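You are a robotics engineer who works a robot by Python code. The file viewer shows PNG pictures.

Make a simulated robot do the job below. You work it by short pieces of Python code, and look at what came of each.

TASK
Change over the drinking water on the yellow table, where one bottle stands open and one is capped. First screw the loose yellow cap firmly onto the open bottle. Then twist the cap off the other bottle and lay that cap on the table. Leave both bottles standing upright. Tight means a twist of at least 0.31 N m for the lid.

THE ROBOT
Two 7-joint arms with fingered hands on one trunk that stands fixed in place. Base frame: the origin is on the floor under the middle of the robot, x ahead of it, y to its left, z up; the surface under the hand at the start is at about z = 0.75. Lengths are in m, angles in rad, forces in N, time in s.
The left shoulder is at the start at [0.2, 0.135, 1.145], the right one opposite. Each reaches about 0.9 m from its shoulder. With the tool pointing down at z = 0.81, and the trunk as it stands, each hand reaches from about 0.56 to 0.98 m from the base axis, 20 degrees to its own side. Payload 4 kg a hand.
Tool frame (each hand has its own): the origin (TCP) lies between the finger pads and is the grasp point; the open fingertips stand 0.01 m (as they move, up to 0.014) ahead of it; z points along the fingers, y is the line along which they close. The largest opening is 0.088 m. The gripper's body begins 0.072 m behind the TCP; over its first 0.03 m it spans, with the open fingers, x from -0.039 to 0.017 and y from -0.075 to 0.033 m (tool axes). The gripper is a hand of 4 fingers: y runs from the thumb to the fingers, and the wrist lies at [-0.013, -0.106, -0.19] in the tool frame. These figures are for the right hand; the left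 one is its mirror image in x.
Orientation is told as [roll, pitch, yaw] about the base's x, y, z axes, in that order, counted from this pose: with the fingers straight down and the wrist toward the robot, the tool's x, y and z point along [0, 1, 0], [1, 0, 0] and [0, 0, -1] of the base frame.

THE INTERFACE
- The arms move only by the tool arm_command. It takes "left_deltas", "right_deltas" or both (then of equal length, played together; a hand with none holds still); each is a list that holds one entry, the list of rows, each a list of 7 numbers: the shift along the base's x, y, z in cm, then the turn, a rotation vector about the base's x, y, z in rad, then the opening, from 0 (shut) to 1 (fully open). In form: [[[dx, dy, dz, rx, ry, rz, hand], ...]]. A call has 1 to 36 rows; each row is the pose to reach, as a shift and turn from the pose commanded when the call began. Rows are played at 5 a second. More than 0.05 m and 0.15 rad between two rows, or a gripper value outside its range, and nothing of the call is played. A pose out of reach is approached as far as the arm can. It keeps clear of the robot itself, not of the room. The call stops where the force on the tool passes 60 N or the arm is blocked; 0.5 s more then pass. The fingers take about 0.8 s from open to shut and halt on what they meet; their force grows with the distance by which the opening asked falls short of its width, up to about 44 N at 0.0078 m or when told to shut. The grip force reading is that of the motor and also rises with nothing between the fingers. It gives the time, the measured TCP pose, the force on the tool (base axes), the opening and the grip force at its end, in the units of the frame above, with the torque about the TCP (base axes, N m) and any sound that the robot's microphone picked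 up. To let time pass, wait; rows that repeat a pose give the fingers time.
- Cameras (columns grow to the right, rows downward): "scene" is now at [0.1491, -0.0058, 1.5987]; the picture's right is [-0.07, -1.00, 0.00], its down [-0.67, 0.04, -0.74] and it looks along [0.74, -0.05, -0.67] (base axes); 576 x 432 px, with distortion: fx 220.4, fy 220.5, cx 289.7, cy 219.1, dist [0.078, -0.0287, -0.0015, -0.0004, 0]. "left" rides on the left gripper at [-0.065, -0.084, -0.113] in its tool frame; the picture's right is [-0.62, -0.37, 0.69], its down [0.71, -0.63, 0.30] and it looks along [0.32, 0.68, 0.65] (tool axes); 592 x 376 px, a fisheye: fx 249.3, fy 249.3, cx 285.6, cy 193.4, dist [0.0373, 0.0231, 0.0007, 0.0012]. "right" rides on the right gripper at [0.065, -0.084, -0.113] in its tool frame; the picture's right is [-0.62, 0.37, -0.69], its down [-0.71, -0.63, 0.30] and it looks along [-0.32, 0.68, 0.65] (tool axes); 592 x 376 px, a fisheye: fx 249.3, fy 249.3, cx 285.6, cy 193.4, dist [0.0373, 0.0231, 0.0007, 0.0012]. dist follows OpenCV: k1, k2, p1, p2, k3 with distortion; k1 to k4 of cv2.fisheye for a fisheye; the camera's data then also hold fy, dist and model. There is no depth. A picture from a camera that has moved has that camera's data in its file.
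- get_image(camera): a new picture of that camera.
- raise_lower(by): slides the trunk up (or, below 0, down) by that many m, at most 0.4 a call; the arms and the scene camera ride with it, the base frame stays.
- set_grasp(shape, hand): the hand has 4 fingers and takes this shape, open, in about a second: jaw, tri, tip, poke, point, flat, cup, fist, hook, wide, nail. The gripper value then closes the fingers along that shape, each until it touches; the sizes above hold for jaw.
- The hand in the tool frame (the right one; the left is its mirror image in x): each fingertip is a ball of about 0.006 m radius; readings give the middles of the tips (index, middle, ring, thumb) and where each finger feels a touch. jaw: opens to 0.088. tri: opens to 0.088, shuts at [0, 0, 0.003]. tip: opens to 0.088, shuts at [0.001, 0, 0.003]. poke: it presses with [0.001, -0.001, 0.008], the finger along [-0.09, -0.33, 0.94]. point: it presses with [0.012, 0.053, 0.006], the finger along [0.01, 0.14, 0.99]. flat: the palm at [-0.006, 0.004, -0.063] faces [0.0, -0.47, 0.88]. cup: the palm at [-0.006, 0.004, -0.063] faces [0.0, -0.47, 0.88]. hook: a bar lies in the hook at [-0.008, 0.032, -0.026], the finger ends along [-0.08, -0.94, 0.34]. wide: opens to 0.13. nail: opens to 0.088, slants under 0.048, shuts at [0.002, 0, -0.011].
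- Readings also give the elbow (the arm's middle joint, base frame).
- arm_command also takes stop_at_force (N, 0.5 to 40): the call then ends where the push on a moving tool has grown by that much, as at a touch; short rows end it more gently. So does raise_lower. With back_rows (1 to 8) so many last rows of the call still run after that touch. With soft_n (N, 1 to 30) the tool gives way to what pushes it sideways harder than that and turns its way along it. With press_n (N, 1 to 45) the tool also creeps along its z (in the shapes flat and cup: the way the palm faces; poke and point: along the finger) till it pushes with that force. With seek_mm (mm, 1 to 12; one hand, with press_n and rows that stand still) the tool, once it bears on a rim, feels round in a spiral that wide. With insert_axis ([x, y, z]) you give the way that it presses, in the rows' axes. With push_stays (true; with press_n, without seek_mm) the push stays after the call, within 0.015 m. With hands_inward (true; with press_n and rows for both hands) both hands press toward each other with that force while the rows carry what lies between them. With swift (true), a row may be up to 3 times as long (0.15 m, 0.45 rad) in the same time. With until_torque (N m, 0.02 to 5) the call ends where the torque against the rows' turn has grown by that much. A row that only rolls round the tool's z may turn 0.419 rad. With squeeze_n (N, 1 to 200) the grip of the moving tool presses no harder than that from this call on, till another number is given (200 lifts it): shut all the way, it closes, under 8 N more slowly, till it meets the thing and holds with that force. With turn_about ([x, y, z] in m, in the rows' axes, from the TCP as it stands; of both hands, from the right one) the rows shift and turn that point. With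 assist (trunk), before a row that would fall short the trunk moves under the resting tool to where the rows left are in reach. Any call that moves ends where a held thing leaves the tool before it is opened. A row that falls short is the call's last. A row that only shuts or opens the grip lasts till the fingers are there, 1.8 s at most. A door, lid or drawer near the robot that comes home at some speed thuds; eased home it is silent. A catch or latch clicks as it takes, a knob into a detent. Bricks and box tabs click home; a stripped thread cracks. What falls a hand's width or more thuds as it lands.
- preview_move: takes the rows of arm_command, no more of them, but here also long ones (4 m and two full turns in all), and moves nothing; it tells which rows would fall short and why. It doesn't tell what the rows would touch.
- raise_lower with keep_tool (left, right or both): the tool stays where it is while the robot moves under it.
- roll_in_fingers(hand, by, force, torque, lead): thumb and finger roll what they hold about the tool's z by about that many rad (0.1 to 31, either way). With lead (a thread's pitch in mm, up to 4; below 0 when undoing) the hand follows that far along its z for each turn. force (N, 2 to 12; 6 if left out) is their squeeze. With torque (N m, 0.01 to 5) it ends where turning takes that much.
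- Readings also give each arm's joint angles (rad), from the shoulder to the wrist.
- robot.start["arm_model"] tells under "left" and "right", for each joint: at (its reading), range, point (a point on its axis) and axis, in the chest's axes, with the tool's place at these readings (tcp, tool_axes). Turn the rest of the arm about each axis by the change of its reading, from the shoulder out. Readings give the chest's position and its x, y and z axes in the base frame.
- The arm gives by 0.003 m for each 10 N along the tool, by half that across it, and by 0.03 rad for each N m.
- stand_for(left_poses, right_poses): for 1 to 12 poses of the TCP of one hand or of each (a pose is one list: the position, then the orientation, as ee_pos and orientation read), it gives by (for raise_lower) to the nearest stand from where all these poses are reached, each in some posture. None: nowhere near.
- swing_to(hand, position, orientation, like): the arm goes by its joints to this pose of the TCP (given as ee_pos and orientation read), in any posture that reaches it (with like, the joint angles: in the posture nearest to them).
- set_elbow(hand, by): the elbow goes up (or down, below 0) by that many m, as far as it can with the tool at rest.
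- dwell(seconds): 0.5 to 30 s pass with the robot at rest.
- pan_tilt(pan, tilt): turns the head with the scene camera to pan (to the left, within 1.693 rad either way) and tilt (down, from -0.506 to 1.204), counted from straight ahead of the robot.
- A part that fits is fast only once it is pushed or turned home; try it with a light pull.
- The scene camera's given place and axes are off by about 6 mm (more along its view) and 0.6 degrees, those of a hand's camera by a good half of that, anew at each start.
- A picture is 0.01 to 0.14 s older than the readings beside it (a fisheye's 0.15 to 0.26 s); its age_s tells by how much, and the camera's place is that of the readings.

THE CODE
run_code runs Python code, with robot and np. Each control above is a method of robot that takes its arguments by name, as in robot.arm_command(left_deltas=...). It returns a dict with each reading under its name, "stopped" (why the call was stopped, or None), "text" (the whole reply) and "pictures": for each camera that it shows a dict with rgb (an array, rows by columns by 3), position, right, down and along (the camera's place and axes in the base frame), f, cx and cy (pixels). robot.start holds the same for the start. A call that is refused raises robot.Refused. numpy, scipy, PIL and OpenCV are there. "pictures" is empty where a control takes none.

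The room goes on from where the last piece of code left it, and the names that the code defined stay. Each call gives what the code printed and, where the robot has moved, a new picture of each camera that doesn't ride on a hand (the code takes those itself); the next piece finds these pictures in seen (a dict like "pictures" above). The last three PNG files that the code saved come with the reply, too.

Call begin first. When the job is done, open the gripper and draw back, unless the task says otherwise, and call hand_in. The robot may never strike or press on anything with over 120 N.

Request:
begin()

```text
The code runs in /workdir/runs/start0.
clock: 0.0
left_ee_pos: [0.492, 0.1991, 1.1414]
left_orientation: [0.0, 0.002, -0.001]
left_contact_force: [-0.1, 0.4, 0.2]
left_torque: [0.01, 0.0, -0.01]
left_opening: 0.0873
left_grasp_force: 0.1
left_shape: jaw
left_fingertips: [[-0.0043, 0.0493, 0.0023], [0.0085, 0.0494, 0.0031], [0.0226, 0.0494, 0.0006], [0.0, -0.0499, 0.0008]]
left_joint angles: [-0.093, -0.34, -0.389, 2.543, 0.209, 0.302, -0.497]
left_elbow: [0.1129, 0.1596, 1.4955]
right_ee_pos: [0.5281, -0.2459, 1.1202]
right_orientation: [0.0, 0.001, -0.001]
right_contact_force: [-0.2, -0.4, -0.3]
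right_torque: [-0.01, 0.02, -0.03]
right_opening: 0.0877
right_grasp_force: 0.0
right_shape: jaw
right_fingertips: [[0.0052, 0.0484, 0.0022], [-0.0094, 0.0505, 0.0026], [-0.0228, 0.0497, -0.0001], [0.0004, -0.0499, 0.0006]]
right_joint angles: [0.024, -0.12, -0.449, 2.45, 0.838, 0.316, -1.23]
right_elbow: [0.1895, -0.1505, 1.5083]
trunk travel left (down, up): [-0.6, 0.17]
chest position: [0.2017, 0.0009, 1.1455]
chest axes: [[1.0, 0.0, -0.001], [0.0, 1.0, 0.0], [0.001, 0.0, 1.0]]
head pan, tilt: [-0.066, 0.737]
at 0 s; pictures: scene
```

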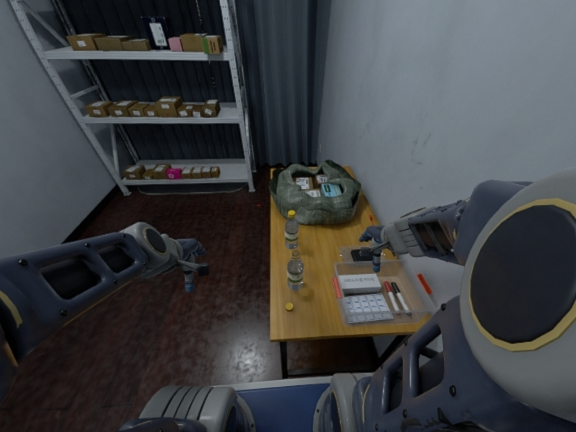

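```python
from PIL import Image
import cv2, json
print({k:v for k,v in robot.start.items() if k not in('pictures','text')})
p=robot.start['pictures']['scene']
print({k:v for k,v in p.items() if k!='rgb'})
def save(p,name,box=None,s=1,g=1.0):
    im=p['rgb'] if isinstance(p,dict) else p
    im=np.asarray(im)
    if g!=1.0: im=(255*(im/255.)**g).astype(np.uint8)
    im=Image.fromarray(im)
    if box: im=im.crop(box)
    im=im.resize((int(im.width*s),int(im.height*s)),Image.BICUBIC)
    im.save(name)
save(p,'a.png',(250,150,450,350),5,0.8)
for c in('left','right'):
    r=robot.get_image(camera=c)
    print(r['text'])
    q=r['pictures'][c]
    print({k:v for k,v in q.items() if k!='rgb'})
    save(q,c+'.png',None,2,0.8)
```

```text
{'stopped': None, 'clock': 0.0, 'left_ee_pos': [0.492, 0.1991, 1.1414], 'left_orientation': [0.0, 0.002, -0.001], 'left_contact_force': [-0.1, 0.4, 0.2], 'left_torque': [0.01, 0.0, -0.01], 'left_opening': 0.0873, 'left_grasp_force': 0.1, 'left_shape': 'jaw', 'left_fingertips': [[-0.0043, 0.0493, 0.0023], [0.0085, 0.0494, 0.0031], [0.0226, 0.0494, 0.0006], [0.0, -0.0499, 0.0008]], 'left_joint angles': [-0.093, -0.34, -0.389, 2.543, 0.209, 0.302, -0.497], 'left_elbow': [0.1129, 0.1596, 1.4955], 'right_ee_pos': [0.5281, -0.2459, 1.1202], 'right_orientation': [0.0, 0.001, -0.001], 'right_contact_force': [-0.2, -0.4, -0.3], 'right_torque': [-0.01, 0.02, -0.03], 'right_opening': 0.0877, 'right_grasp_force': 0.0, 'right_shape': 'jaw', 'right_fingertips': [[0.0052, 0.0484, 0.0022], [-0.0094, 0.0505, 0.0026], [-0.0228, 0.0497, -0.0001], [0.0004, -0.0499, 0.0006]], 'right_joint angles': [0.024, -0.12, -0.449, 2.45, 0.838, 0.316, -1.23], 'right_elbow': [0.1895, -0.1505, 1.5083], 'trunk travel left (down, up)': [-0.6, 0.17], 'chest position': [0.2017, 0.0009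, 1.1455], 'chest axes': [[1.0, 0.0, -0.001], [0.0, 1.0, 0.0], [0.001, 0.0, 1.0]], 'head pan, tilt': [-0.066, 0.737], 'arm_model': {'left': {'at': [-0.09233, -0.33999, -0.38868, 2.54382, 0.20961, 0.30159, -0.49724], 'range': [[-2.16421, 2.16421], [-1.46608, 2.05949], [-2.56563, 2.56563], [0.03491, 2.56563], [-2.86234, 2.86234], [-2.00713, 2.00713], [-3.00197, 3.00197]], 'point': [[-0.0009, 0.135, -0.1495], [-0.0011, 0.135, 0.0005], [-0.0371, 0.1383, 0.1024], [-0.0877, 0.1571, 0.3516], [0.0132, 0.1813, 0.3188], [0.1835, 0.2121, 0.1874], [0.2257, 0.2121, 0.1315]], 'axis': [[-0.001, 0.0, 1.0], [0.0922, 0.9957, 0.0001], [0.333, -0.0308, -0.9424], [-0.2704, 0.9544, -0.1267], [-0.7837, -0.1417, 0.6047], [-0.3808, 0.8788, -0.2875], [-0.6025, 0.0, 0.7981]], 'slides': [False, False, False, False, False, False, False], 'tcp': [0.2896, 0.1995, -0.0023], 'tool_axes': [[-0.0001, 1.0, -0.0001], [1.0, 0.0001, 0.0009], [0.0009, -0.0001, -1.0]]}, 'right': {'at': [0.02496, -0.12008, -0.44925, 2.45079, 0.83863, 0.31608, -1.22958], 'range': [[-2.16421, 2.16421], [-1.46608, 2.05949], [-2.56563, 2.56563], [0.03491, 2.56563], [-2.86234, 2.86234], [-2.00713, 2.00713], [-3.00197, 3.00197]], 'point': [[-0.0009, -0.135, -0.1495], [-0.0011, -0.135, 0.0005], [-0.0141, -0.1347, 0.1078], [-0.0119, -0.1508, 0.3623], [0.0775, -0.1937, 0.3176], [0.22, -0.2574, 0.1664], [0.2621, -0.2575, 0.1105]], 'axis': [[0.001, 0.0, -1.0], [0.025, 0.9997, 0.0], [-0.1207, 0.003, 0.9927], [0.4535, 0.8897, 0.0524], [0.6556, -0.2932, -0.6958], [0.7522, 0.3345, 0.5678], [0.6025, -0.0003, -0.7981]], 'slides': [False, False, False, False, False, False, False], 'tcp': [0.326, -0.2449, -0.0233], 'tool_axes': [[0.0002, 1.0, -0.0002], [1.0, -0.0002, 0.0009], [0.0009, -0.0002, -1.0]]}}}
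{'position': array([ 0.1491, -0.0058,  1.5987]), 'right': array([-0.0658, -0.9978,  0.    ]), 'down': array([-0.6709,  0.0442, -0.7402]), 'along': array([ 0.7386, -0.0487, -0.6724]), 'f': 220.4, 'cx': 289.7, 'cy': 219.1, 'fy': 220.5, 'dist': array([ 0.078 , -0.0287, -0.0015, -0.0004,  0.    ]), 'model': 'radial', 'age_s': 0.109}
taken
{'position': array([0.4072, 0.1343, 1.2549]), 'right': array([-0.3683, -0.6208, -0.6921]), 'down': array([-0.6305,  0.7138, -0.3049]), 'along': array([ 0.6832,  0.3241, -0.6543]), 'f': 249.3, 'cx': 285.6, 'cy': 193.4, 'fy': 249.3, 'dist': array([0.0373, 0.0231, 0.0007, 0.0012]), 'model': 'fisheye', 'age_s': 0.208}
taken
{'position': array([ 0.446 , -0.1812,  1.2337]), 'right': array([ 0.3692, -0.6195,  0.6928]), 'down': array([-0.6299, -0.7148, -0.3035]), 'along': array([ 0.6833, -0.3243, -0.6542]), 'f': 249.3, 'cx': 285.6, 'cy': 193.4, 'fy': 249.3, 'dist': array([0.0373, 0.0231, 0.0007, 0.0012]), 'model': 'fisheye', 'age_s': 0.191}
at 0 s; pictures: a.png, left.png, right.png
```

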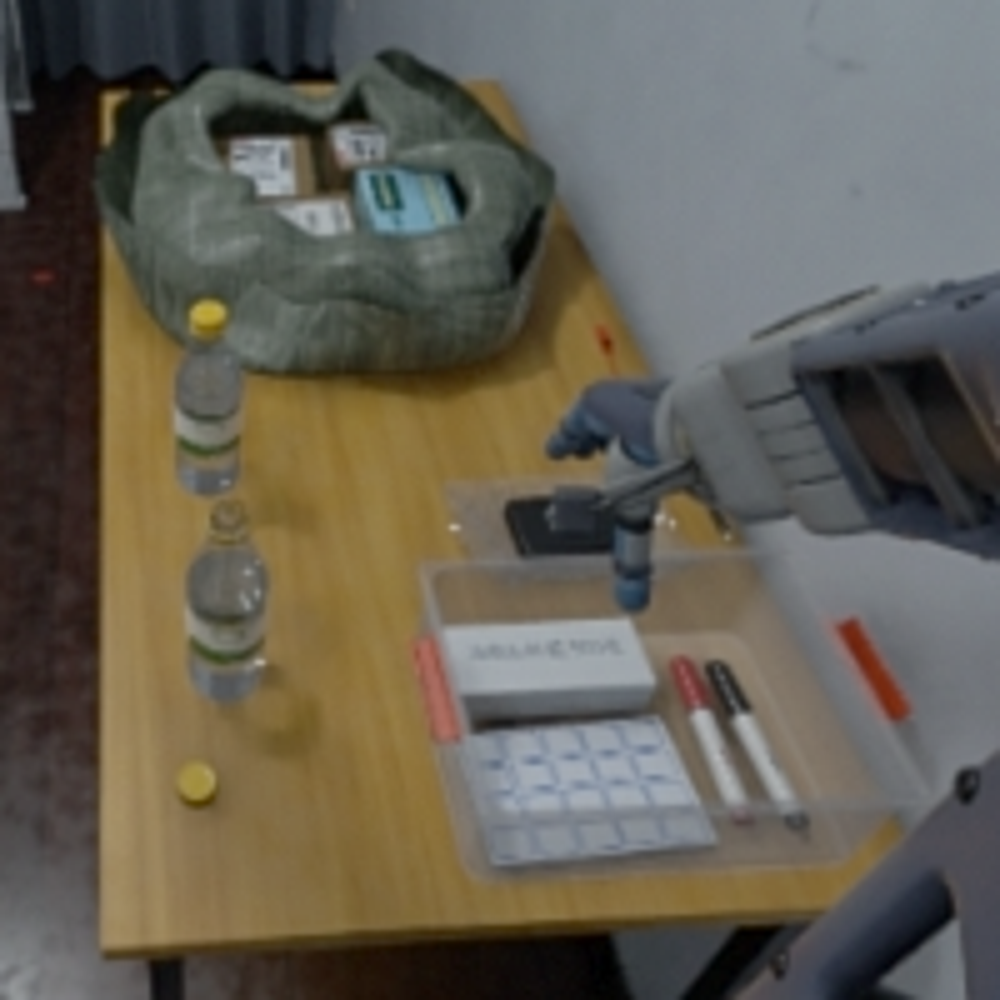

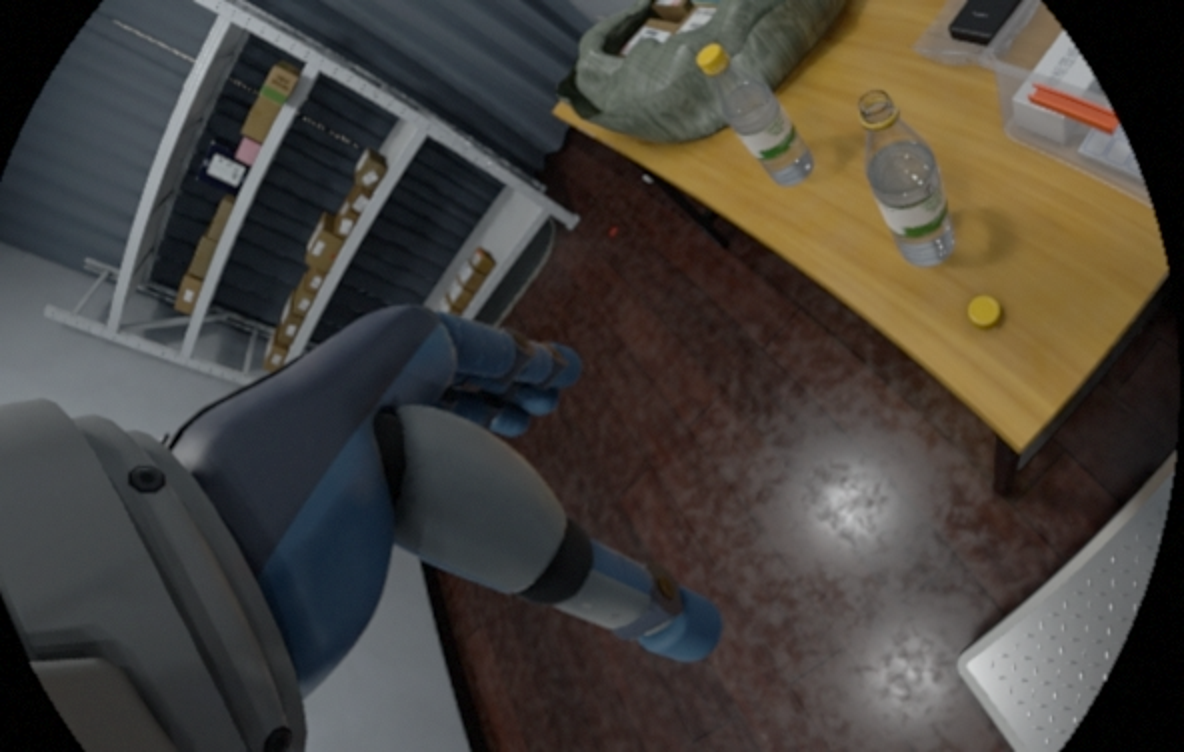

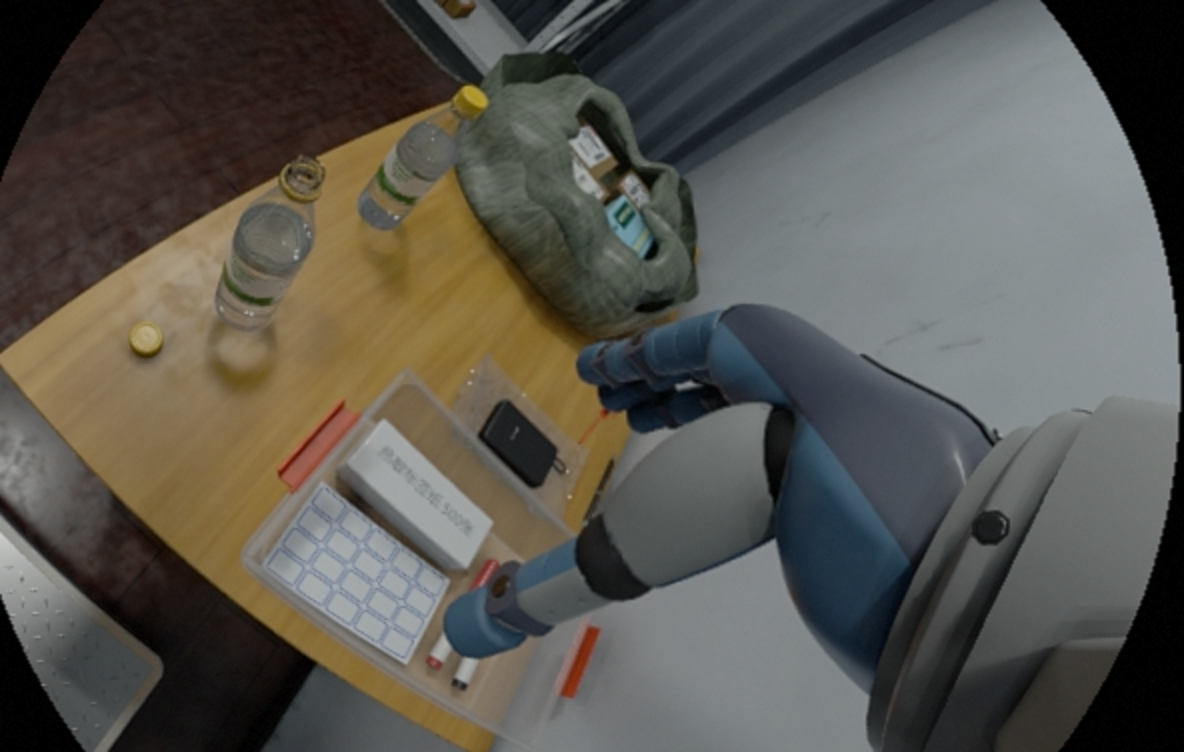

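```python
from scipy.spatial.transform import Rotation as Rot
import time
def ray(p,u,v):
    K=np.array([[p['f'],0,p['cx']],[0,p.get('fy',p['f']),p['cy']],[0,0,1.]])
    pt=np.array([[[u,v]]],float)
    if p['model']=='fisheye':
        x=(u-p['cx'])/p['f']; y=(v-p['cy'])/p['fy']; td=np.hypot(x,y); t=td; k=p['dist']
        for i in range(30):
            t=td/(1+k[0]*t**2+k[1]*t**4+k[2]*t**6+k[3]*t**8)
        d=np.array([np.sin(t)*x/max(td,1e-9),np.sin(t)*y/max(td,1e-9),np.cos(t)])
    else:
        n=cv2.undistortPoints(pt,K,np.array(p['dist']))[0,0]; d=np.array([n[0],n[1],1])
    d=d[0]*np.array(p['right'])+d[1]*np.array(p['down'])+d[2]*np.array(p['along'])
    return np.array(p['position']),d/np.linalg.norm(d)
def proj(p,X):
    X=np.atleast_2d(X)-np.array(p['position'])
    c=np.stack([X@p['right'],X@p['down'],X@p['along']],1)
    k=p['dist']
    if p['model']=='fisheye':
        r=np.hypot(c[:,0],c[:,1]); t=np.arctan2(r,c[:,2]); td=t*(1+k[0]*t**2+k[1]*t**4+k[2]*t**6+k[3]*t**8)
        x=td*c[:,0]/r; y=td*c[:,1]/r
    else:
        a=c[:,0]/c[:,2]; b=c[:,1]/c[:,2]; r2=a*a+b*b; f=1+k[0]*r2+k[1]*r2**2+k[4]*r2**3
        x=a*f+2*k[2]*a*b+k[3]*(r2+2*a*a); y=b*f+k[2]*(r2+2*b*b)+2*k[3]*a*b
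    return np.stack([p['cx']+p['f']*x,p['cy']+p['fy']*y],1)
def tri(obs):
    A=np.zeros((3,3)); b=np.zeros(3); R=[]
    for p,u,v in obs:
        o,d=ray(p,u,v); M=np.eye(3)-np.outer(d,d); A+=M; b+=M@o; R.append((o,M))
    X=np.linalg.solve(A,b)
    return X,[round(float(np.linalg.norm(M@(X-o))),4) for o,M in R]
def onz(p,u,v,z):
    o,d=ray(p,u,v); return o+d*(z-o[2])/d[2]
S0=robot.start['pictures']['scene']
L0=robot.get_image(camera='left')['pictures']['left']; R0=robot.get_image(camera='right')['pictures']['right']
def s(u,v): return (S0,250+u/5-.5,150+v/5-.5)
def l(u,v): return (L0,u/2-.5,v/2-.5)
def r_(u,v): return (R0,u/2-.5,v/2-.5)
print('cap',tri([s(197,780),l(984,310),r_(146,338)]))
print('open mouth',tri([s(229,513),l(875,102),r_(308,172)]))
print('capped top',tri([s(208,311),l(710,55),r_(473,98)]))
print('corner',tri([s(102,948),l(1020,450),r_(0,356)]))
for n,uv in dict(c1=(102,948),c2=(102,92),c3=(497,82),c4=(890,825),box1=(470,878),box2=(418,565),bag=(300,372),b1=(226,700),b2=(210,495)).items():
    print(n,onz(*s(*uv),0.75).round(3))
save(L0,'a.png',(330,10,530,190),5)
save(R0,'b.png',(50,30,260,200),5)
```

```text
cap (array([ 0.564907  , -0.03262622,  0.77077559]), [0.0038, 0.0026, 0.0036])
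open mouth (array([ 0.66431323, -0.06210335,  0.96751931]), [0.0025, 0.0015, 0.0028])
capped top (array([ 0.88169198, -0.06085714,  0.97118695]), [0.003, 0.0028, 0.0007])
corner (array([0.45923484, 0.04178472, 0.75038476]), [0.0042, 0.0044, 0.0063])
c1 [0.456 0.044 0.75 ]
c2 [1.671 0.045 0.75 ]
c3 [ 1.658 -0.562  0.75 ]
c4 [ 0.509 -0.554  0.75 ]
box1 [ 0.486 -0.228  0.75 ]
box2 [ 0.766 -0.25   0.75 ]
bag [ 1.034 -0.175  0.75 ]
b1 [ 0.639 -0.059  0.75 ]
b2 [ 0.863 -0.062  0.75 ]
at 0 s; pictures: a.png, b.png
```

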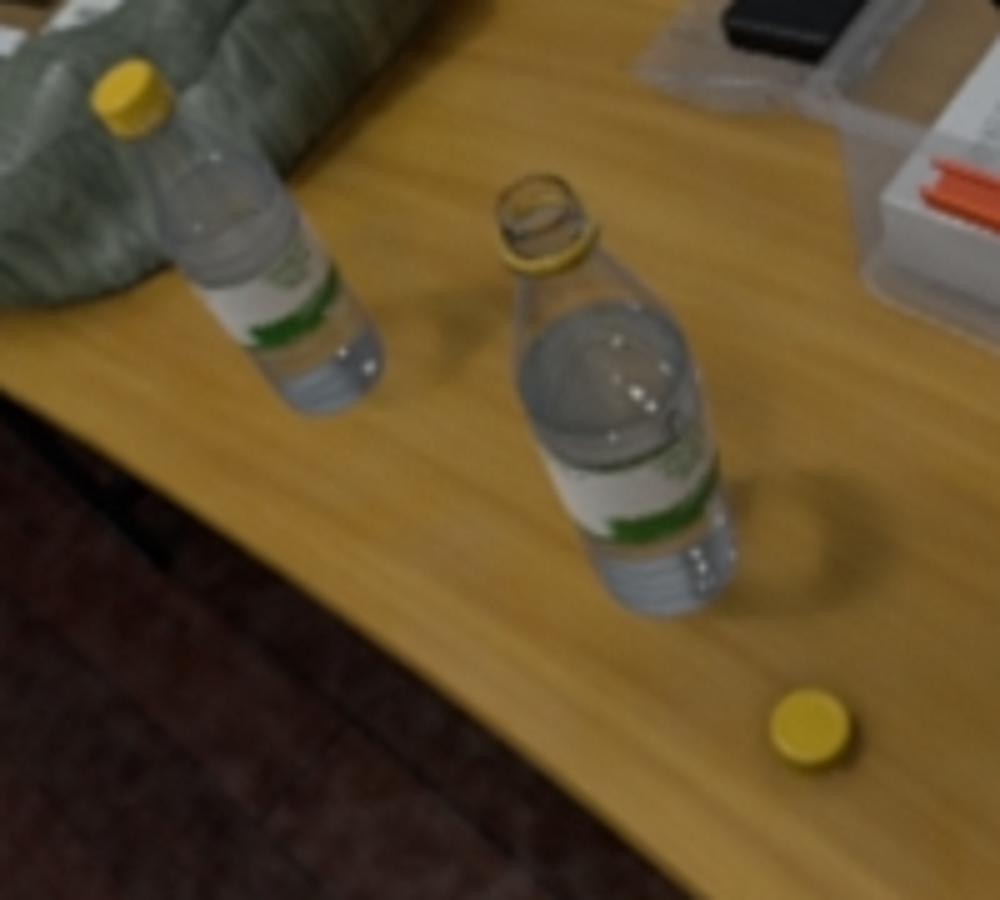

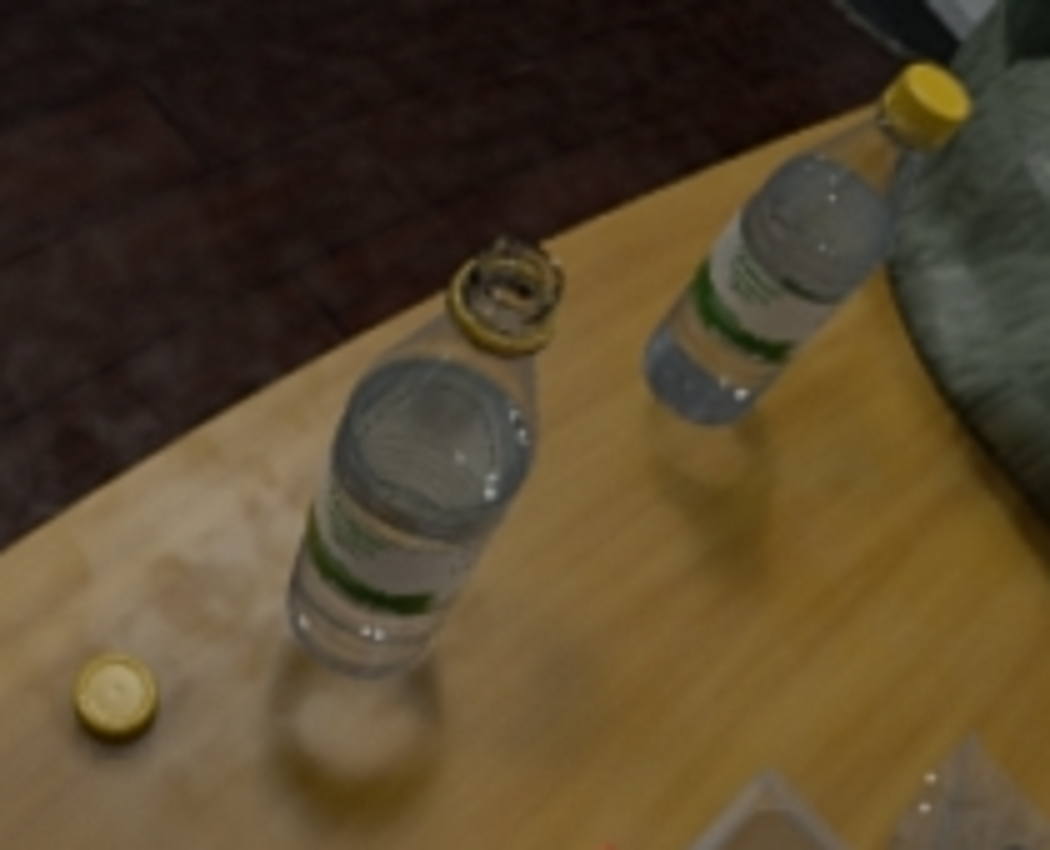

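```python
RB=np.array([[0,1,0],[1,0,0],[0,0,-1.]]).T
def Rof(o): return Rot.from_euler('xyz',o).as_matrix()@RB
def Oof(R): return Rot.from_matrix(R@RB.T).as_euler('xyz')
def Rdown(yaw_deg): return Rof([0,0,np.radians(yaw_deg)])
def Rside(a_deg,tilt=0):
    # left hand, index up; z heading a (0=+x, -90=-y), tilted down by tilt
    a=np.radians(a_deg); t=np.radians(tilt)
    z=np.array([np.cos(a)*np.cos(t),np.sin(a)*np.cos(t),-np.sin(t)]); y=np.array([-np.sin(a),np.cos(a),0]); x=np.cross(y,z)
    return np.stack([x,y,z],1)
ST=dict(robot.start); G={'left':1.0,'right':1.0}
def upd(r):
    for k,v in r.items():
        if k not in('pictures','text'): ST[k]=v
    return r
def pose(h): return np.array(ST[h+'_ee_pos']),Rof(ST[h+'_orientation'])
def show(h,r=None):
    print(h,'t',ST['clock'],'pos',ST[h+'_ee_pos'],'ori',np.degrees(ST[h+'_orientation']).round(1),'F',ST[h+'_contact_force'],'T',ST[h+'_torque'],'open',ST[h+'_opening'],'grip',ST[h+'_grasp_force'],'stopped',ST.get('stopped'))
def mkrows(h,P,R=None,g=None,step=0.03,rstep=0.12,minn=1):
    p0,R0_=pose(h)
    if R is None: R=R0_
    if P is None: P=p0
    d=np.array(P)-p0; rv=Rot.from_matrix(R@R0_.T).as_rotvec()
    n=max(minn,int(np.ceil(np.linalg.norm(d)/step)),int(np.ceil(np.linalg.norm(rv)/rstep)))
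    gg=G[h] if g is None else g
    return [list(map(float,list(d*100*(i+1)/n)+list(rv*(i+1)/n)+[gg])) for i in range(n)]
def cmd(h,rows,**kw):
    r=upd(robot.arm_command(**{h+'_deltas':[rows]},**kw)); G[h]=rows[-1][6]; return r
def move(h,P,R=None,g=None,step=0.03,rstep=0.12,minn=1,**kw):
    rows=mkrows(h,P,R,g,step,rstep,minn)
    assert len(rows)<=36,len(rows)
    r=cmd(h,rows,**kw); show(h); return r
def prev(h,P,R=None):
    r=robot.preview_move(**{h+'_deltas':[mkrows(h,P,R)]}); print(r['text']); return r
def pic(c):
    return robot.get_image(camera=c)['pictures'][c]
r=upd(robot.set_grasp(shape='tri',hand='right')); print(r['text'])
prev('right',[0.55,-0.08,1.05],Rdown(60))
prev('left',[0.62,0.12,0.90],Rside(-60))
for a in(-45,-60,-75,-90):
    print(a,robot.stand_for(left_poses=[[0.664,-0.062,0.84]+list(Oof(Rside(a))),[0.882,-0.061,0.84]+list(Oof(Rside(a)))])['text'])
```

```text
clock: 0.9
left_ee_pos: [0.492, 0.1991, 1.1416]
left_orientation: [0.0, 0.002, -0.001]
left_contact_force: [-0.1, -0.3, 0.4]
left_torque: [0.01, -0.01, 0.02]
left_opening: 0.0873
left_grasp_force: 0.0
left_shape: jaw
left_fingertips: [[-0.0043, 0.0493, 0.0023], [0.0085, 0.0494, 0.0031], [0.0226, 0.0494, 0.0006], [0.0, -0.0499, 0.0008]]
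left_joint angles: [-0.091, -0.34, -0.387, 2.543, 0.209, 0.304, -0.496]
left_elbow: [0.1129, 0.1596, 1.4955]
right_ee_pos: [0.5282, -0.2459, 1.1204]
right_orientation: [0.0, 0.001, -0.001]
right_contact_force: [0.5, 0.9, -0.5]
right_torque: [0.0, 0.01, 0.0]
right_opening: 0.086
right_grasp_force: 0.0
right_shape: tri
right_fingertips: [[0.0072, 0.0488, 0.0017], [-0.0069, 0.0502, 0.0034], [-0.0209, -0.0057, -0.0448], [0.0004, -0.0499, 0.0006]]
right_joint angles: [0.026, -0.12, -0.447, 2.45, 0.833, 0.318, -1.223]
right_elbow: [0.1895, -0.1505, 1.5083]
trunk travel left (down, up): [-0.6, 0.17]
chest position: [0.2017, 0.0009, 1.1455]
chest axes: [[1.0, 0.0, -0.001], [0.0, 1.0, 0.0], [0.001, 0.0, 1.0]]
head pan, tilt: [-0.066, 0.737]
every row is in reach
right fingertips at the last pose, as now bent (base frame): [[0.567, -0.033, 1.049], [0.58, -0.039, 1.048], [0.564, -0.095, 1.094], [0.524, -0.122, 1.049]]
left hand would fall short: row 1, 2, 3, 4, 5, 6, 7, 8, 9, 10, 11, 12, 13, 14 (row 1: joint 4 at its end (1 is at the shoulder); short by 0.006 m and 0.035 rad; another posture of the arm reaches the last pose; with assist the robot looks for a place from which the rows are in reach)
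left fingertips at the last pose, as now bent (base frame): [[0.662, 0.143, 0.905], [0.663, 0.143, 0.891], [0.662, 0.145, 0.877], [0.576, 0.094, 0.9]]
-45 by: -0.1
-60 by: -0.1
-75 by: -0.2
-90 by: -0.3
at 1 s; pictures: scene
```

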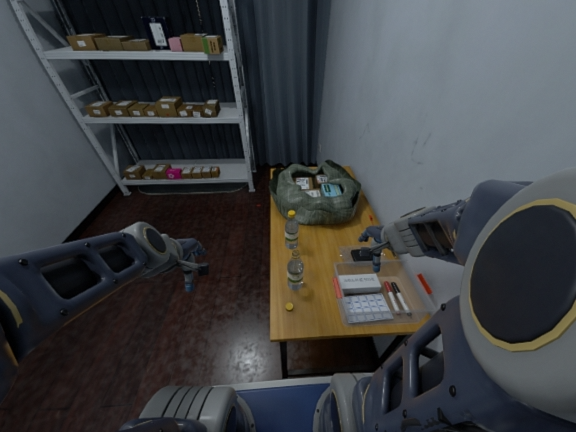

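```python
from scipy.optimize import least_squares
AM=robot.start['arm_model']
def fk(h,q,chest=None,full=False):
    m=AM[h]; chest=np.array(ST['chest position']) if chest is None else np.array(chest)
    R=np.eye(3); t=np.zeros(3); pts=[]
    for i in range(7):
        a=np.array(m['axis'][i]); a=a/np.linalg.norm(a); p=np.array(m['point'][i])
        pts.append(R@p+t+chest)
        Ri=Rot.from_rotvec(a*(q[i]-m['at'][i])).as_matrix()
        t=R@(p-Ri@p)+t; R=R@Ri
    P=R@np.array(m['tcp'])+t+chest; Rt=R@np.array(m['tool_axes']).T
    return (P,Rt,np.array(pts)) if full else (P,Rt)
print(fk('right',ST['right_joint angles']))
def ik(h,P,R,q0,chest=None,w=0.01):
    rg=np.array(AM[h]['range']); lo=rg[:,0]+.02; hi=rg[:,1]-.02
    q0=np.clip(q0,lo+1e-3,hi-1e-3)
    def f(q):
        p,r=fk(h,q,chest)
        return np.r_[(p-P)*10,Rot.from_matrix(r@R.T).as_rotvec()*2,w*(q-q0)]
    s_=least_squares(f,q0,bounds=(lo,hi),max_nfev=60)
    return s_.x,np.linalg.norm(s_.fun[:6]),np.min(np.minimum(s_.x-rg[:,0],rg[:,1]-s_.x))
rng=np.random.default_rng(0)
for dz in(0,-0.1,-0.2):
  ch=np.array([0.2017,0.0009,1.1455+dz])
  for a in(-45,-65):
    for P in([0.664,-0.062,0.84],[0.882,-0.061,0.84]):
        out=[]
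        rg=np.array(AM['left']['range'])
        for i in range(10):
            q,e,m=ik('left',np.array(P),Rside(a),rng.uniform(rg[:,0],rg[:,1])*0.7,ch)
            if e<0.01: out.append((round(m,2),q.round(2),fk('left',q,ch,True)[2][3].round(2)))
        out.sort(key=lambda x:-x[0])
        print(dz,a,P,len(out))
        for o in out[:3]: print('    ',o)
```

```text
(array([ 0.52766285, -0.24347043,  1.12225048]), array([[-7.00628593e-04,  9.99999872e-01, -7.84851989e-04],
       [ 9.99999404e-01,  7.01142226e-04,  8.83640670e-04],
       [ 8.84010274e-04, -7.84272545e-04, -9.99999727e-01]]))
0 -45 [0.664, -0.062, 0.84] 9
     (np.float64(0.42), array([-0.98,  1.58, -0.4 ,  2.  , -2.38,  1.59, -0.98]), array([ 0.41, -0.15,  1.11]))
     (np.float64(0.37), array([-0.92,  1.56, -0.35,  2.  ,  0.72, -1.64,  2.11]), array([ 0.43, -0.14,  1.12]))
     (np.float64(0.32), array([-0.86,  1.54, -0.3 ,  2.  , -2.47,  1.69, -1.09]), array([ 0.45, -0.13,  1.12]))
0 -45 [0.882, -0.061, 0.84] 6
     (np.float64(0.49), array([-0.08,  1.57,  0.3 ,  1.3 , -0.06, -1.28,  1.29]), array([0.56, 0.1 , 1.11]))
     (np.float64(0.45), array([ 0.03,  1.61,  0.46,  1.3 , -0.17, -1.27,  1.15]), array([0.56, 0.13, 1.1 ]))
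     (np.float64(0.41), array([ 0.1 ,  1.65,  0.57,  1.3 , -0.25, -1.25,  1.06]), array([0.56, 0.15, 1.09]))
0 -65 [0.664, -0.062, 0.84] 10
     (np.float64(0.43), array([ 0.31,  1.61,  0.47,  1.99, -0.71, -1.58,  0.93]), array([0.55, 0.23, 1.1 ]))
     (np.float64(0.42), array([ 0.3 ,  1.61,  0.46,  1.99, -0.7 , -1.59,  0.94]), array([0.55, 0.23, 1.1 ]))
     (np.float64(0.38), array([ 0.26,  1.59,  0.42,  1.99, -0.67, -1.62,  0.98]), array([0.55, 0.21, 1.11]))
0 -65 [0.882, -0.061, 0.84] 8
     (np.float64(0.49), array([-0.08,  1.56,  0.09,  1.21, -0.44, -1.2 ,  1.64]), array([0.56, 0.1 , 1.11]))
     (np.float64(0.48), array([-0.3 ,  1.58, -0.26,  1.21, -0.19, -1.28,  1.89]), array([0.55, 0.04, 1.11]))
     (np.float64(0.47), array([ 0.04,  1.59,  0.28,  1.21, -0.57, -1.14,  1.51]), array([0.56, 0.14, 1.11]))
-0.1 -45 [0.664, -0.062, 0.84] 9
     (np.float64(0.32), array([-1.21,  1.44, -0.65,  2.25, -2.41,  1.42, -0.78]), array([ 0.35, -0.19,  1.06]))
     (np.float64(0.32), array([-1.17,  1.41, -0.62,  2.25,  0.71, -1.45,  2.32]), array([ 0.36, -0.19,  1.07]))
     (np.float64(0.32), array([-0.91,  1.27, -0.38,  2.25,  0.6 , -1.65,  2.07]), array([ 0.43, -0.13,  1.12]))
-0.1 -45 [0.882, -0.061, 0.84] 8
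     (np.float64(0.74), array([-0.11,  1.29,  0.24,  1.55,  0.04, -1.27,  1.33]), array([0.55, 0.09, 1.11]))
     (np.float64(0.68), array([ 0.12,  1.38,  0.57,  1.55, -0.12, -1.26,  1.05]), array([0.56, 0.16, 1.08]))
     (np.float64(0.68), array([ 0.11,  1.38,  0.56,  1.55, -0.12, -1.26,  1.05]), array([0.56, 0.16, 1.08]))
-0.1 -65 [0.664, -0.062, 0.84] 7
     (np.float64(0.34), array([ 0.35,  1.36,  0.55,  2.23, -0.59, -1.57,  0.91]), array([0.54, 0.24, 1.09]))
     (np.float64(0.34), array([ 0.56,  1.52,  0.74,  2.23, -0.68, -1.4 ,  0.67]), array([0.52, 0.31, 1.04]))
     (np.float64(0.34), array([ 0.36,  1.36,  0.56,  2.23, -0.59, -1.56,  0.9 ]), array([0.54, 0.24, 1.09]))
-0.1 -65 [0.882, -0.061, 0.84] 7
     (np.float64(0.76), array([-0.  ,  1.3 ,  0.2 ,  1.47, -0.47, -1.15,  1.56]), array([0.56, 0.13, 1.11]))
     (np.float64(0.66), array([ 0.24,  1.4 ,  0.57,  1.47, -0.63, -1.  ,  1.29]), array([0.56, 0.2 , 1.08]))
     (np.float64(0.65), array([ 0.26,  1.41,  0.59,  1.47, -0.64, -0.99,  1.27]), array([0.55, 0.21, 1.07]))
-0.2 -45 [0.664, -0.062, 0.84] 8
     (np.float64(0.15), array([-0.4 ,  0.88,  0.1 ,  2.42,  0.33, -1.74,  1.54]), array([0.48, 0.02, 1.15]))
     (np.float64(0.15), array([ 1.92, -1.13,  2.37,  2.42,  0.53, -1.38,  2.27]), array([ 0.34, -0.17,  1.07]))
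     (np.float64(0.15), array([-0.39,  0.88,  0.12,  2.42,  0.33, -1.74,  1.53]), array([0.48, 0.02, 1.15]))
-0.2 -45 [0.882, -0.061, 0.84] 7
     (np.float64(0.85), array([-0.26,  1.02,  0.04,  1.7 ,  0.15, -1.15,  1.48]), array([0.52, 0.05, 1.1 ]))
     (np.float64(0.83), array([ 0.25,  1.22,  0.77,  1.7 , -0.05, -1.18,  0.88]), array([0.54, 0.2 , 1.05]))
     (np.float64(0.82), array([ 0.21,  1.19,  0.71,  1.7 , -0.03, -1.18,  0.94]), array([0.54, 0.18, 1.06]))
-0.2 -65 [0.664, -0.062, 0.84] 8
     (np.float64(0.17), array([ 0.35,  1.03,  0.62,  2.4 , -0.41, -1.51,  1.02]), array([0.51, 0.23, 1.11]))
     (np.float64(0.17), array([ 0.66,  1.34,  0.98,  2.4 , -0.47, -1.31,  0.59]), array([0.5 , 0.33, 1.01]))
     (np.float64(0.17), array([ 0.09,  0.92,  0.34,  2.4 , -0.35, -1.61,  1.27]), array([0.51, 0.15, 1.14]))
-0.2 -65 [0.882, -0.061, 0.84] 6
     (np.float64(0.95), array([ 0.14,  1.1 ,  0.41,  1.62, -0.49, -1.01,  1.46]), array([0.54, 0.17, 1.08]))
     (np.float64(0.87), array([-0.17,  1.05, -0.04,  1.62, -0.38, -1.14,  1.78]), array([0.53, 0.08, 1.09]))
     (np.float64(0.87), array([ 0.32,  1.19,  0.68,  1.62, -0.54, -0.9 ,  1.24]), array([0.54, 0.22, 1.05]))
at 1 s; pictures: none, as the robot has not moved
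```

```python
OBS=[]
def snap(h,tag=''):
    time.sleep(0.3)
    r=robot.get_image(camera=h); p=r['pictures'][h]; p['hand']=h; p['tcp'],p['R']=pose(h); p['tag']=tag; OBS.append(p); return p
def crop(p,X,half=40,s=6,g=0.8):
    u,v=proj(p,X)[0]; u0=int(round(u))-half; v0=int(round(v))-half
    im=Image.fromarray((255*(p['rgb']/255.)**g).astype(np.uint8)).crop((u0,v0,u0+2*half,v0+2*half)).resize((2*half*s,2*half*s),Image.BICUBIC)
    return im,(u0,v0,s)
def sheet(ims,name,cols=None):
    cols=cols or len(ims); w=max(i.width for i in ims); hh=max(i.height for i in ims); rows=(len(ims)+cols-1)//cols
    S=Image.new('RGB',(w*cols,hh*rows))
    for k,i in enumerate(ims): S.paste(i,((k%cols)*w,(k//cols)*hh))
    S.save(name)
M1=np.array([0.664,-0.062,0.967]); M2=np.array([0.882,-0.061,0.971]); C=np.array([0.565,-0.033,0.767])
move('right',[0.664,-0.062,1.05],Rdown(0),step=0.025)
print(ST['right_joint angles'],ST['right_elbow'])
move('right',[0.664,-0.062,1.03],Rdown(0))
pa=snap('right','y0')
prev('right',None,Rdown(70)); prev('right',None,Rdown(-70))
save(pa,'a.png',None,2,0.8)
```

```text
right t 4.0 pos [0.663, -0.0614, 1.0516] ori [ 0.   0.1 -0.1] F [-0.3, 0.0, -0.4] T [-0.01, 0.01, 0.03] open 0.086 grip 0.0 stopped None
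[-0.033, 0.305, 0.155, 2.208, 1.513, -0.147, -1.396] [0.3447, -0.1253, 1.4775]
right t 4.7 pos [0.6633, -0.0624, 1.0307] ori [ 0.   0.1 -0.1] F [0.7, -0.2, 0.2] T [0.02, 0.03, -0.03] open 0.086 grip 0.0 stopped None
every row is in reach
right fingertips at the last pose, as now bent (base frame): [[0.674, -0.013, 1.027], [0.687, -0.017, 1.026], [0.682, -0.075, 1.075], [0.647, -0.109, 1.028]]
every row is in reach
right fingertips at the last pose, as now bent (base frame): [[0.687, -0.105, 1.027], [0.675, -0.111, 1.026], [0.642, -0.063, 1.075], [0.647, -0.015, 1.028]]
at 5 s; pictures: scene, a.png
```

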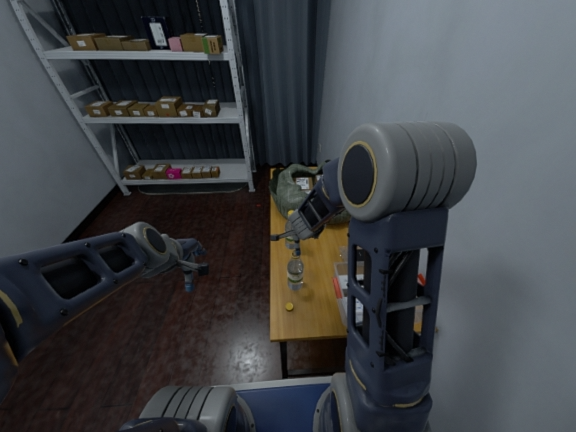

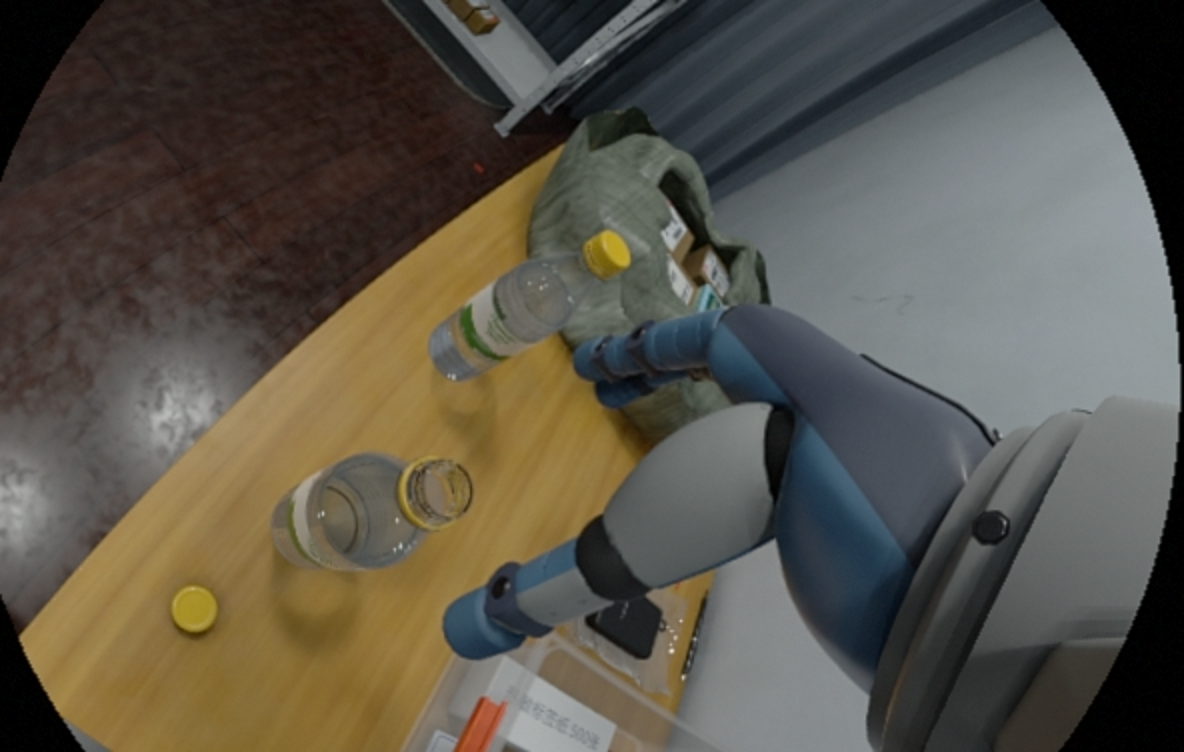

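```python
move('right',[0.664,-0.062,1.03],Rdown(-60)); print(ST['right_joint angles'],ST['right_elbow'])
pb=snap('right','y-60')
move('right',[0.664,-0.062,1.03],Rdown(70)); print(ST['right_joint angles'],ST['right_elbow'])
pc=snap('right','y70')
ims=[]
for X in(M1,C,M2):
    for p in(pa,pb,pc):
        im,o=crop(p,X,30,7); ims.append(im); print(o,proj(p,X))
sheet(ims,'a.png',3)
```

```text
right t 6.9 pos [0.6648, -0.0609, 1.0292] ori [ -0.1   0.1 -59.9] F [0.2, 0.0, -0.7] T [0.02, 0.02, -0.02] open 0.086 grip 0.1 stopped None
[-0.208, 0.496, 0.215, 1.981, 2.107, -0.899, -0.935] [0.3968, -0.0856, 1.4439]
right t 11.7 pos [0.6645, -0.0633, 1.0309] ori [ 0.1 -0.3 70.1] F [1.2, 0.2, -1.1] T [0.0, 0.01, -0.03] open 0.086 grip 0.0 stopped None
[0.728, 0.688, 0.878, 1.943, 0.218, 0.506, -1.44] [0.4039, -0.2787, 1.4077]
(193, 221, 7) [[222.66953627 251.36280178]]
(195, 224, 7) [[225.07388305 254.48425034]]
(192, 220, 7) [[222.17021588 250.46170996]]
(66, 280, 7) [[ 96.04634702 309.50193351]]
(136, 309, 7) [[165.57113256 338.99624521]]
(69, 191, 7) [[ 99.07706764 220.83834989]]
(278, 97, 7) [[308.4222736  127.00138816]]
(133, 8, 7) [[162.71646248  37.52836116]]
(335, 270, 7) [[364.67102696 299.87414138]]
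at 12 s; pictures: scene, a.png
```

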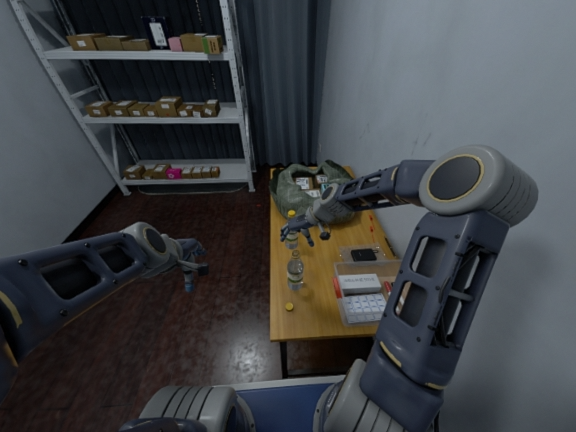

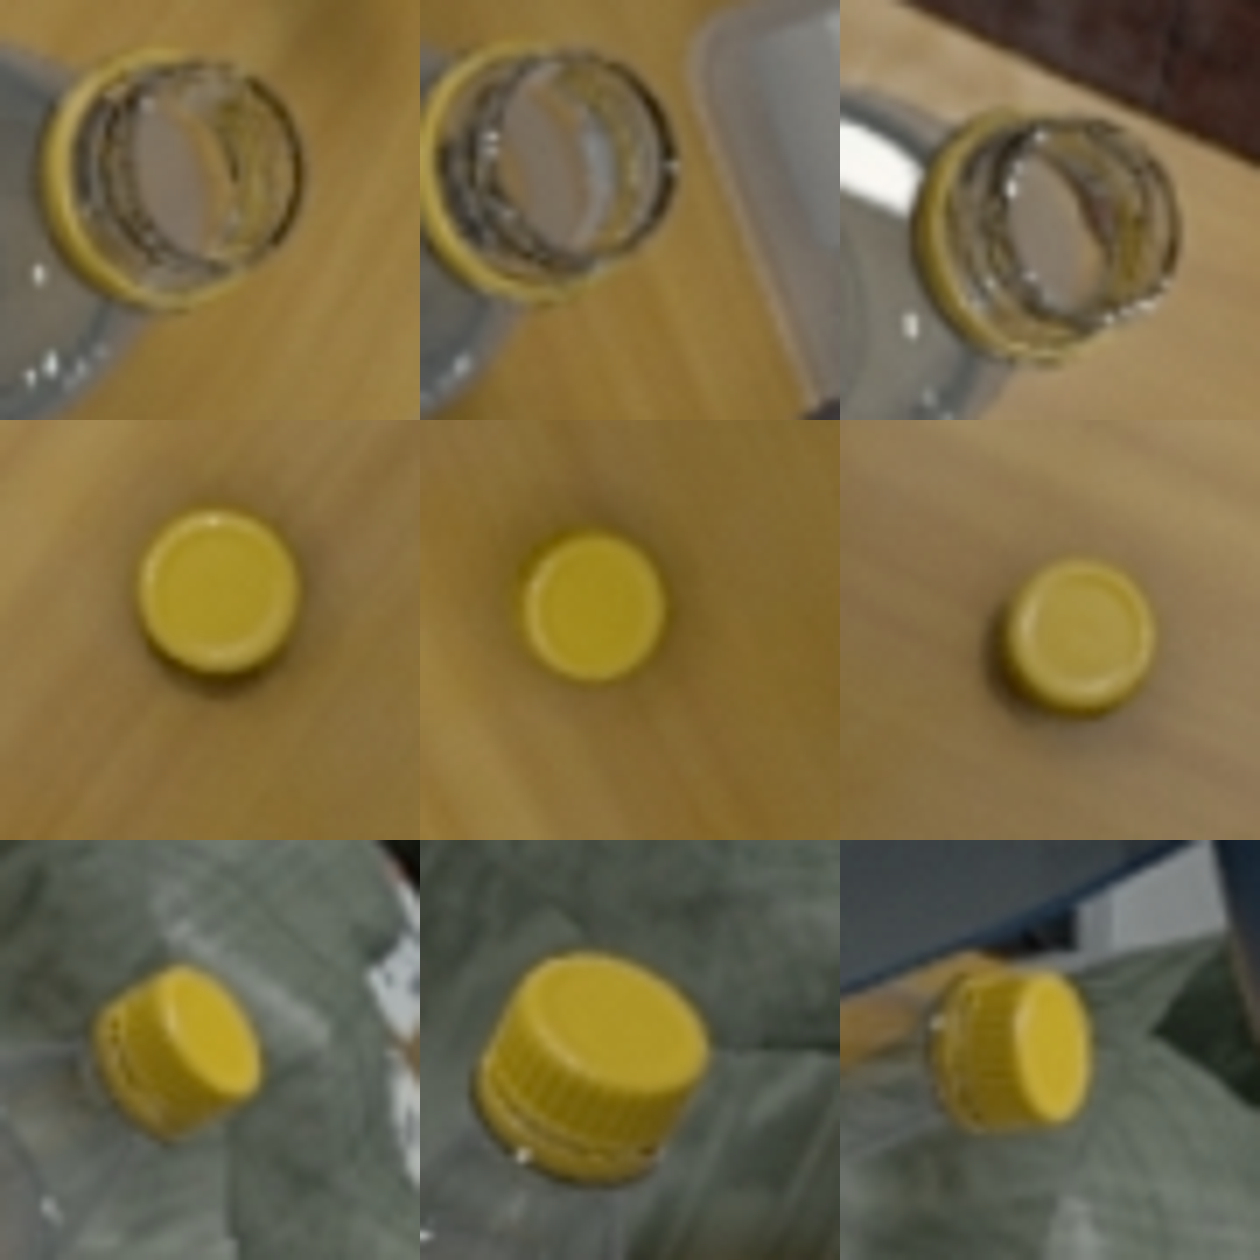

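```python
def corr(p,c):
    # c: rotvec(3) and shift(3) in camera axes
    A=np.stack([p['right'],p['down'],p['along']],1); B=A@Rot.from_rotvec(c[:3]).as_matrix()
    q=dict(p); q['right'],q['down'],q['along']=B[:,0],B[:,1],B[:,2]; q['position']=np.array(p['position'])+A@c[3:]; return q
def px(o,x,y): return (o[0]+x/o[2]-.5,o[1]+y/o[2]-.5)
MEAS=[('M1',pa,px((193,221,7),214,166)),('M1',pb,px((195,224,7),165,160)),('M1',pc,px((192,220,7),247,225)),
('C',pa,px((66,280,7),219,172)),('C',pb,px((136,309,7),175,187)),('C',pc,px((69,191,7),241,213)),
('M2',pa,px((278,97,7),212,192)),('M2',pb,px((133,8,7),197,180)),('M2',pc,px((335,270,7),213,207))]
def BA(MEAS,init):
    names=list(init)
    def f(x):
        out=[x[:3]/0.005,x[3:6]/0.003,x[6:9]/0.005,x[9:12]/0.003]
        for n,p,uv in MEAS:
            i=names.index(n); c=x[:6] if p['hand']=='right' else x[6:12]
            out.append((proj(corr(p,c),x[12+3*i:15+3*i])[0]-uv)/0.5)
        return np.concatenate(out)
    s_=least_squares(f,np.r_[np.zeros(12),np.concatenate([init[n] for n in names])],x_scale=0.003)
    cov=np.linalg.inv(s_.jac.T@s_.jac); sd=np.sqrt(np.diag(cov))
    print('camR',s_.x[:6].round(4),'camL',s_.x[6:12].round(4)); print('res px',(s_.fun[12:]*0.5).round(1))
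    X={n:s_.x[12+3*i:15+3*i] for i,n in enumerate(names)}
    for i,n in enumerate(names): print(n,X[n].round(4),sd[12+3*i:15+3*i].round(4))
    return {'right':s_.x[:6],'left':s_.x[6:12]},X
for n in('M1','C','M2'): print(n,tri([(p,*uv) for m,p,uv in MEAS if m==n]))
CC,X=BA(MEAS,dict(M1=M1,C=C,M2=M2))
```

```text
M1 (array([ 0.67127638, -0.06038613,  0.96280785]), [0.0001, 0.0009, 0.0008])
C (array([ 0.57079476, -0.02969652,  0.76035171]), [0.0004, 0.0008, 0.0011])
M2 (array([ 0.8880847 , -0.05893366,  0.96957044]), [0.0009, 0.0015, 0.0014])
camR [-0.      0.0041 -0.0017  0.      0.0006 -0.0003] camL [-0.  0.  0.  0.  0. -0.]
res px [ 0.1 -0.4  0.1  0.2 -0.2  0.1 -0.3 -0.3  0.3 -0.2 -0.1  0.1  0.2  0.5
 -0.3  0.1  0.4 -0.1]
M1 [ 0.6709 -0.0609  0.9641] [0.0003 0.0003 0.0059]
C [ 0.5715 -0.0307  0.7654] [0.0029 0.0011 0.012 ]
M2 [ 0.8868 -0.0596  0.9711] [0.0064 0.0012 0.006 ]
at 12 s; pictures: none, as the robot has not moved
```

```python
M1=np.array([0.671,-0.0607,0.9635]); C=np.array([0.571,-0.030,0.763]); M2=np.array([0.887,-0.0595,0.970])
move('right',[0.571,-0.030,1.03],Rdown(70))
for g in(0.33,0.45,0.6):
    cmd('right',[[0,0,0,0,0,0,g]]*2); print(g,ST['right_opening'],ST['right_fingertips'])
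prev('right',[0.571,-0.030,0.76],Rdown(70))
move('right',[0.571,-0.030,0.90],Rdown(70),step=0.02)
print(ST['right_joint angles'],ST['right_elbow'],ST['chest position'])
pd=snap('right','cap.9')
save(pd,'a.png',None,2,0.8)
```

```text
right t 13.0 pos [0.5704, -0.0293, 1.0284] ori [ 0.   0.2 70. ] F [1.0, -1.1, -0.9] T [0.0, -0.05, 0.0] open 0.086 grip 0.0 stopped None
0.33 0.028 [[0.0082, 0.0189, 0.0035], [-0.0074, 0.0205, 0.0032], [-0.0203, -0.0067, -0.0476], [0.0009, -0.0203, 0.0029]]
0.45 0.0378 [[0.0075, 0.0254, 0.0033], [-0.007, 0.026, 0.0033], [-0.0203, -0.0067, -0.0476], [-0.001, -0.027, 0.0033]]
0.6 0.053 [[0.0083, 0.0316, 0.0031], [-0.0082, 0.0314, 0.0026], [-0.0203, -0.0067, -0.0476], [-0.0003, -0.0331, 0.0039]]
every row is in reach
right fingertips at the last pose, as now bent (base frame): [[0.575, 0.003, 0.757], [0.589, -0.002, 0.757], [0.589, -0.043, 0.807], [0.56, -0.061, 0.757]]
right t 18.4 pos [0.5708, -0.0299, 0.9] ori [ 0.   0.1 70. ] F [-0.4, -0.5, 0.2] T [-0.02, 0.03, -0.01] open 0.053 grip 0.0 stopped None
[0.696, 0.92, 0.836, 2.293, 0.164, -0.021, -1.541] [0.4505, -0.3068, 1.3428] [0.2021, 0.0008, 1.1456]
at 18 s; pictures: scene, a.png
```

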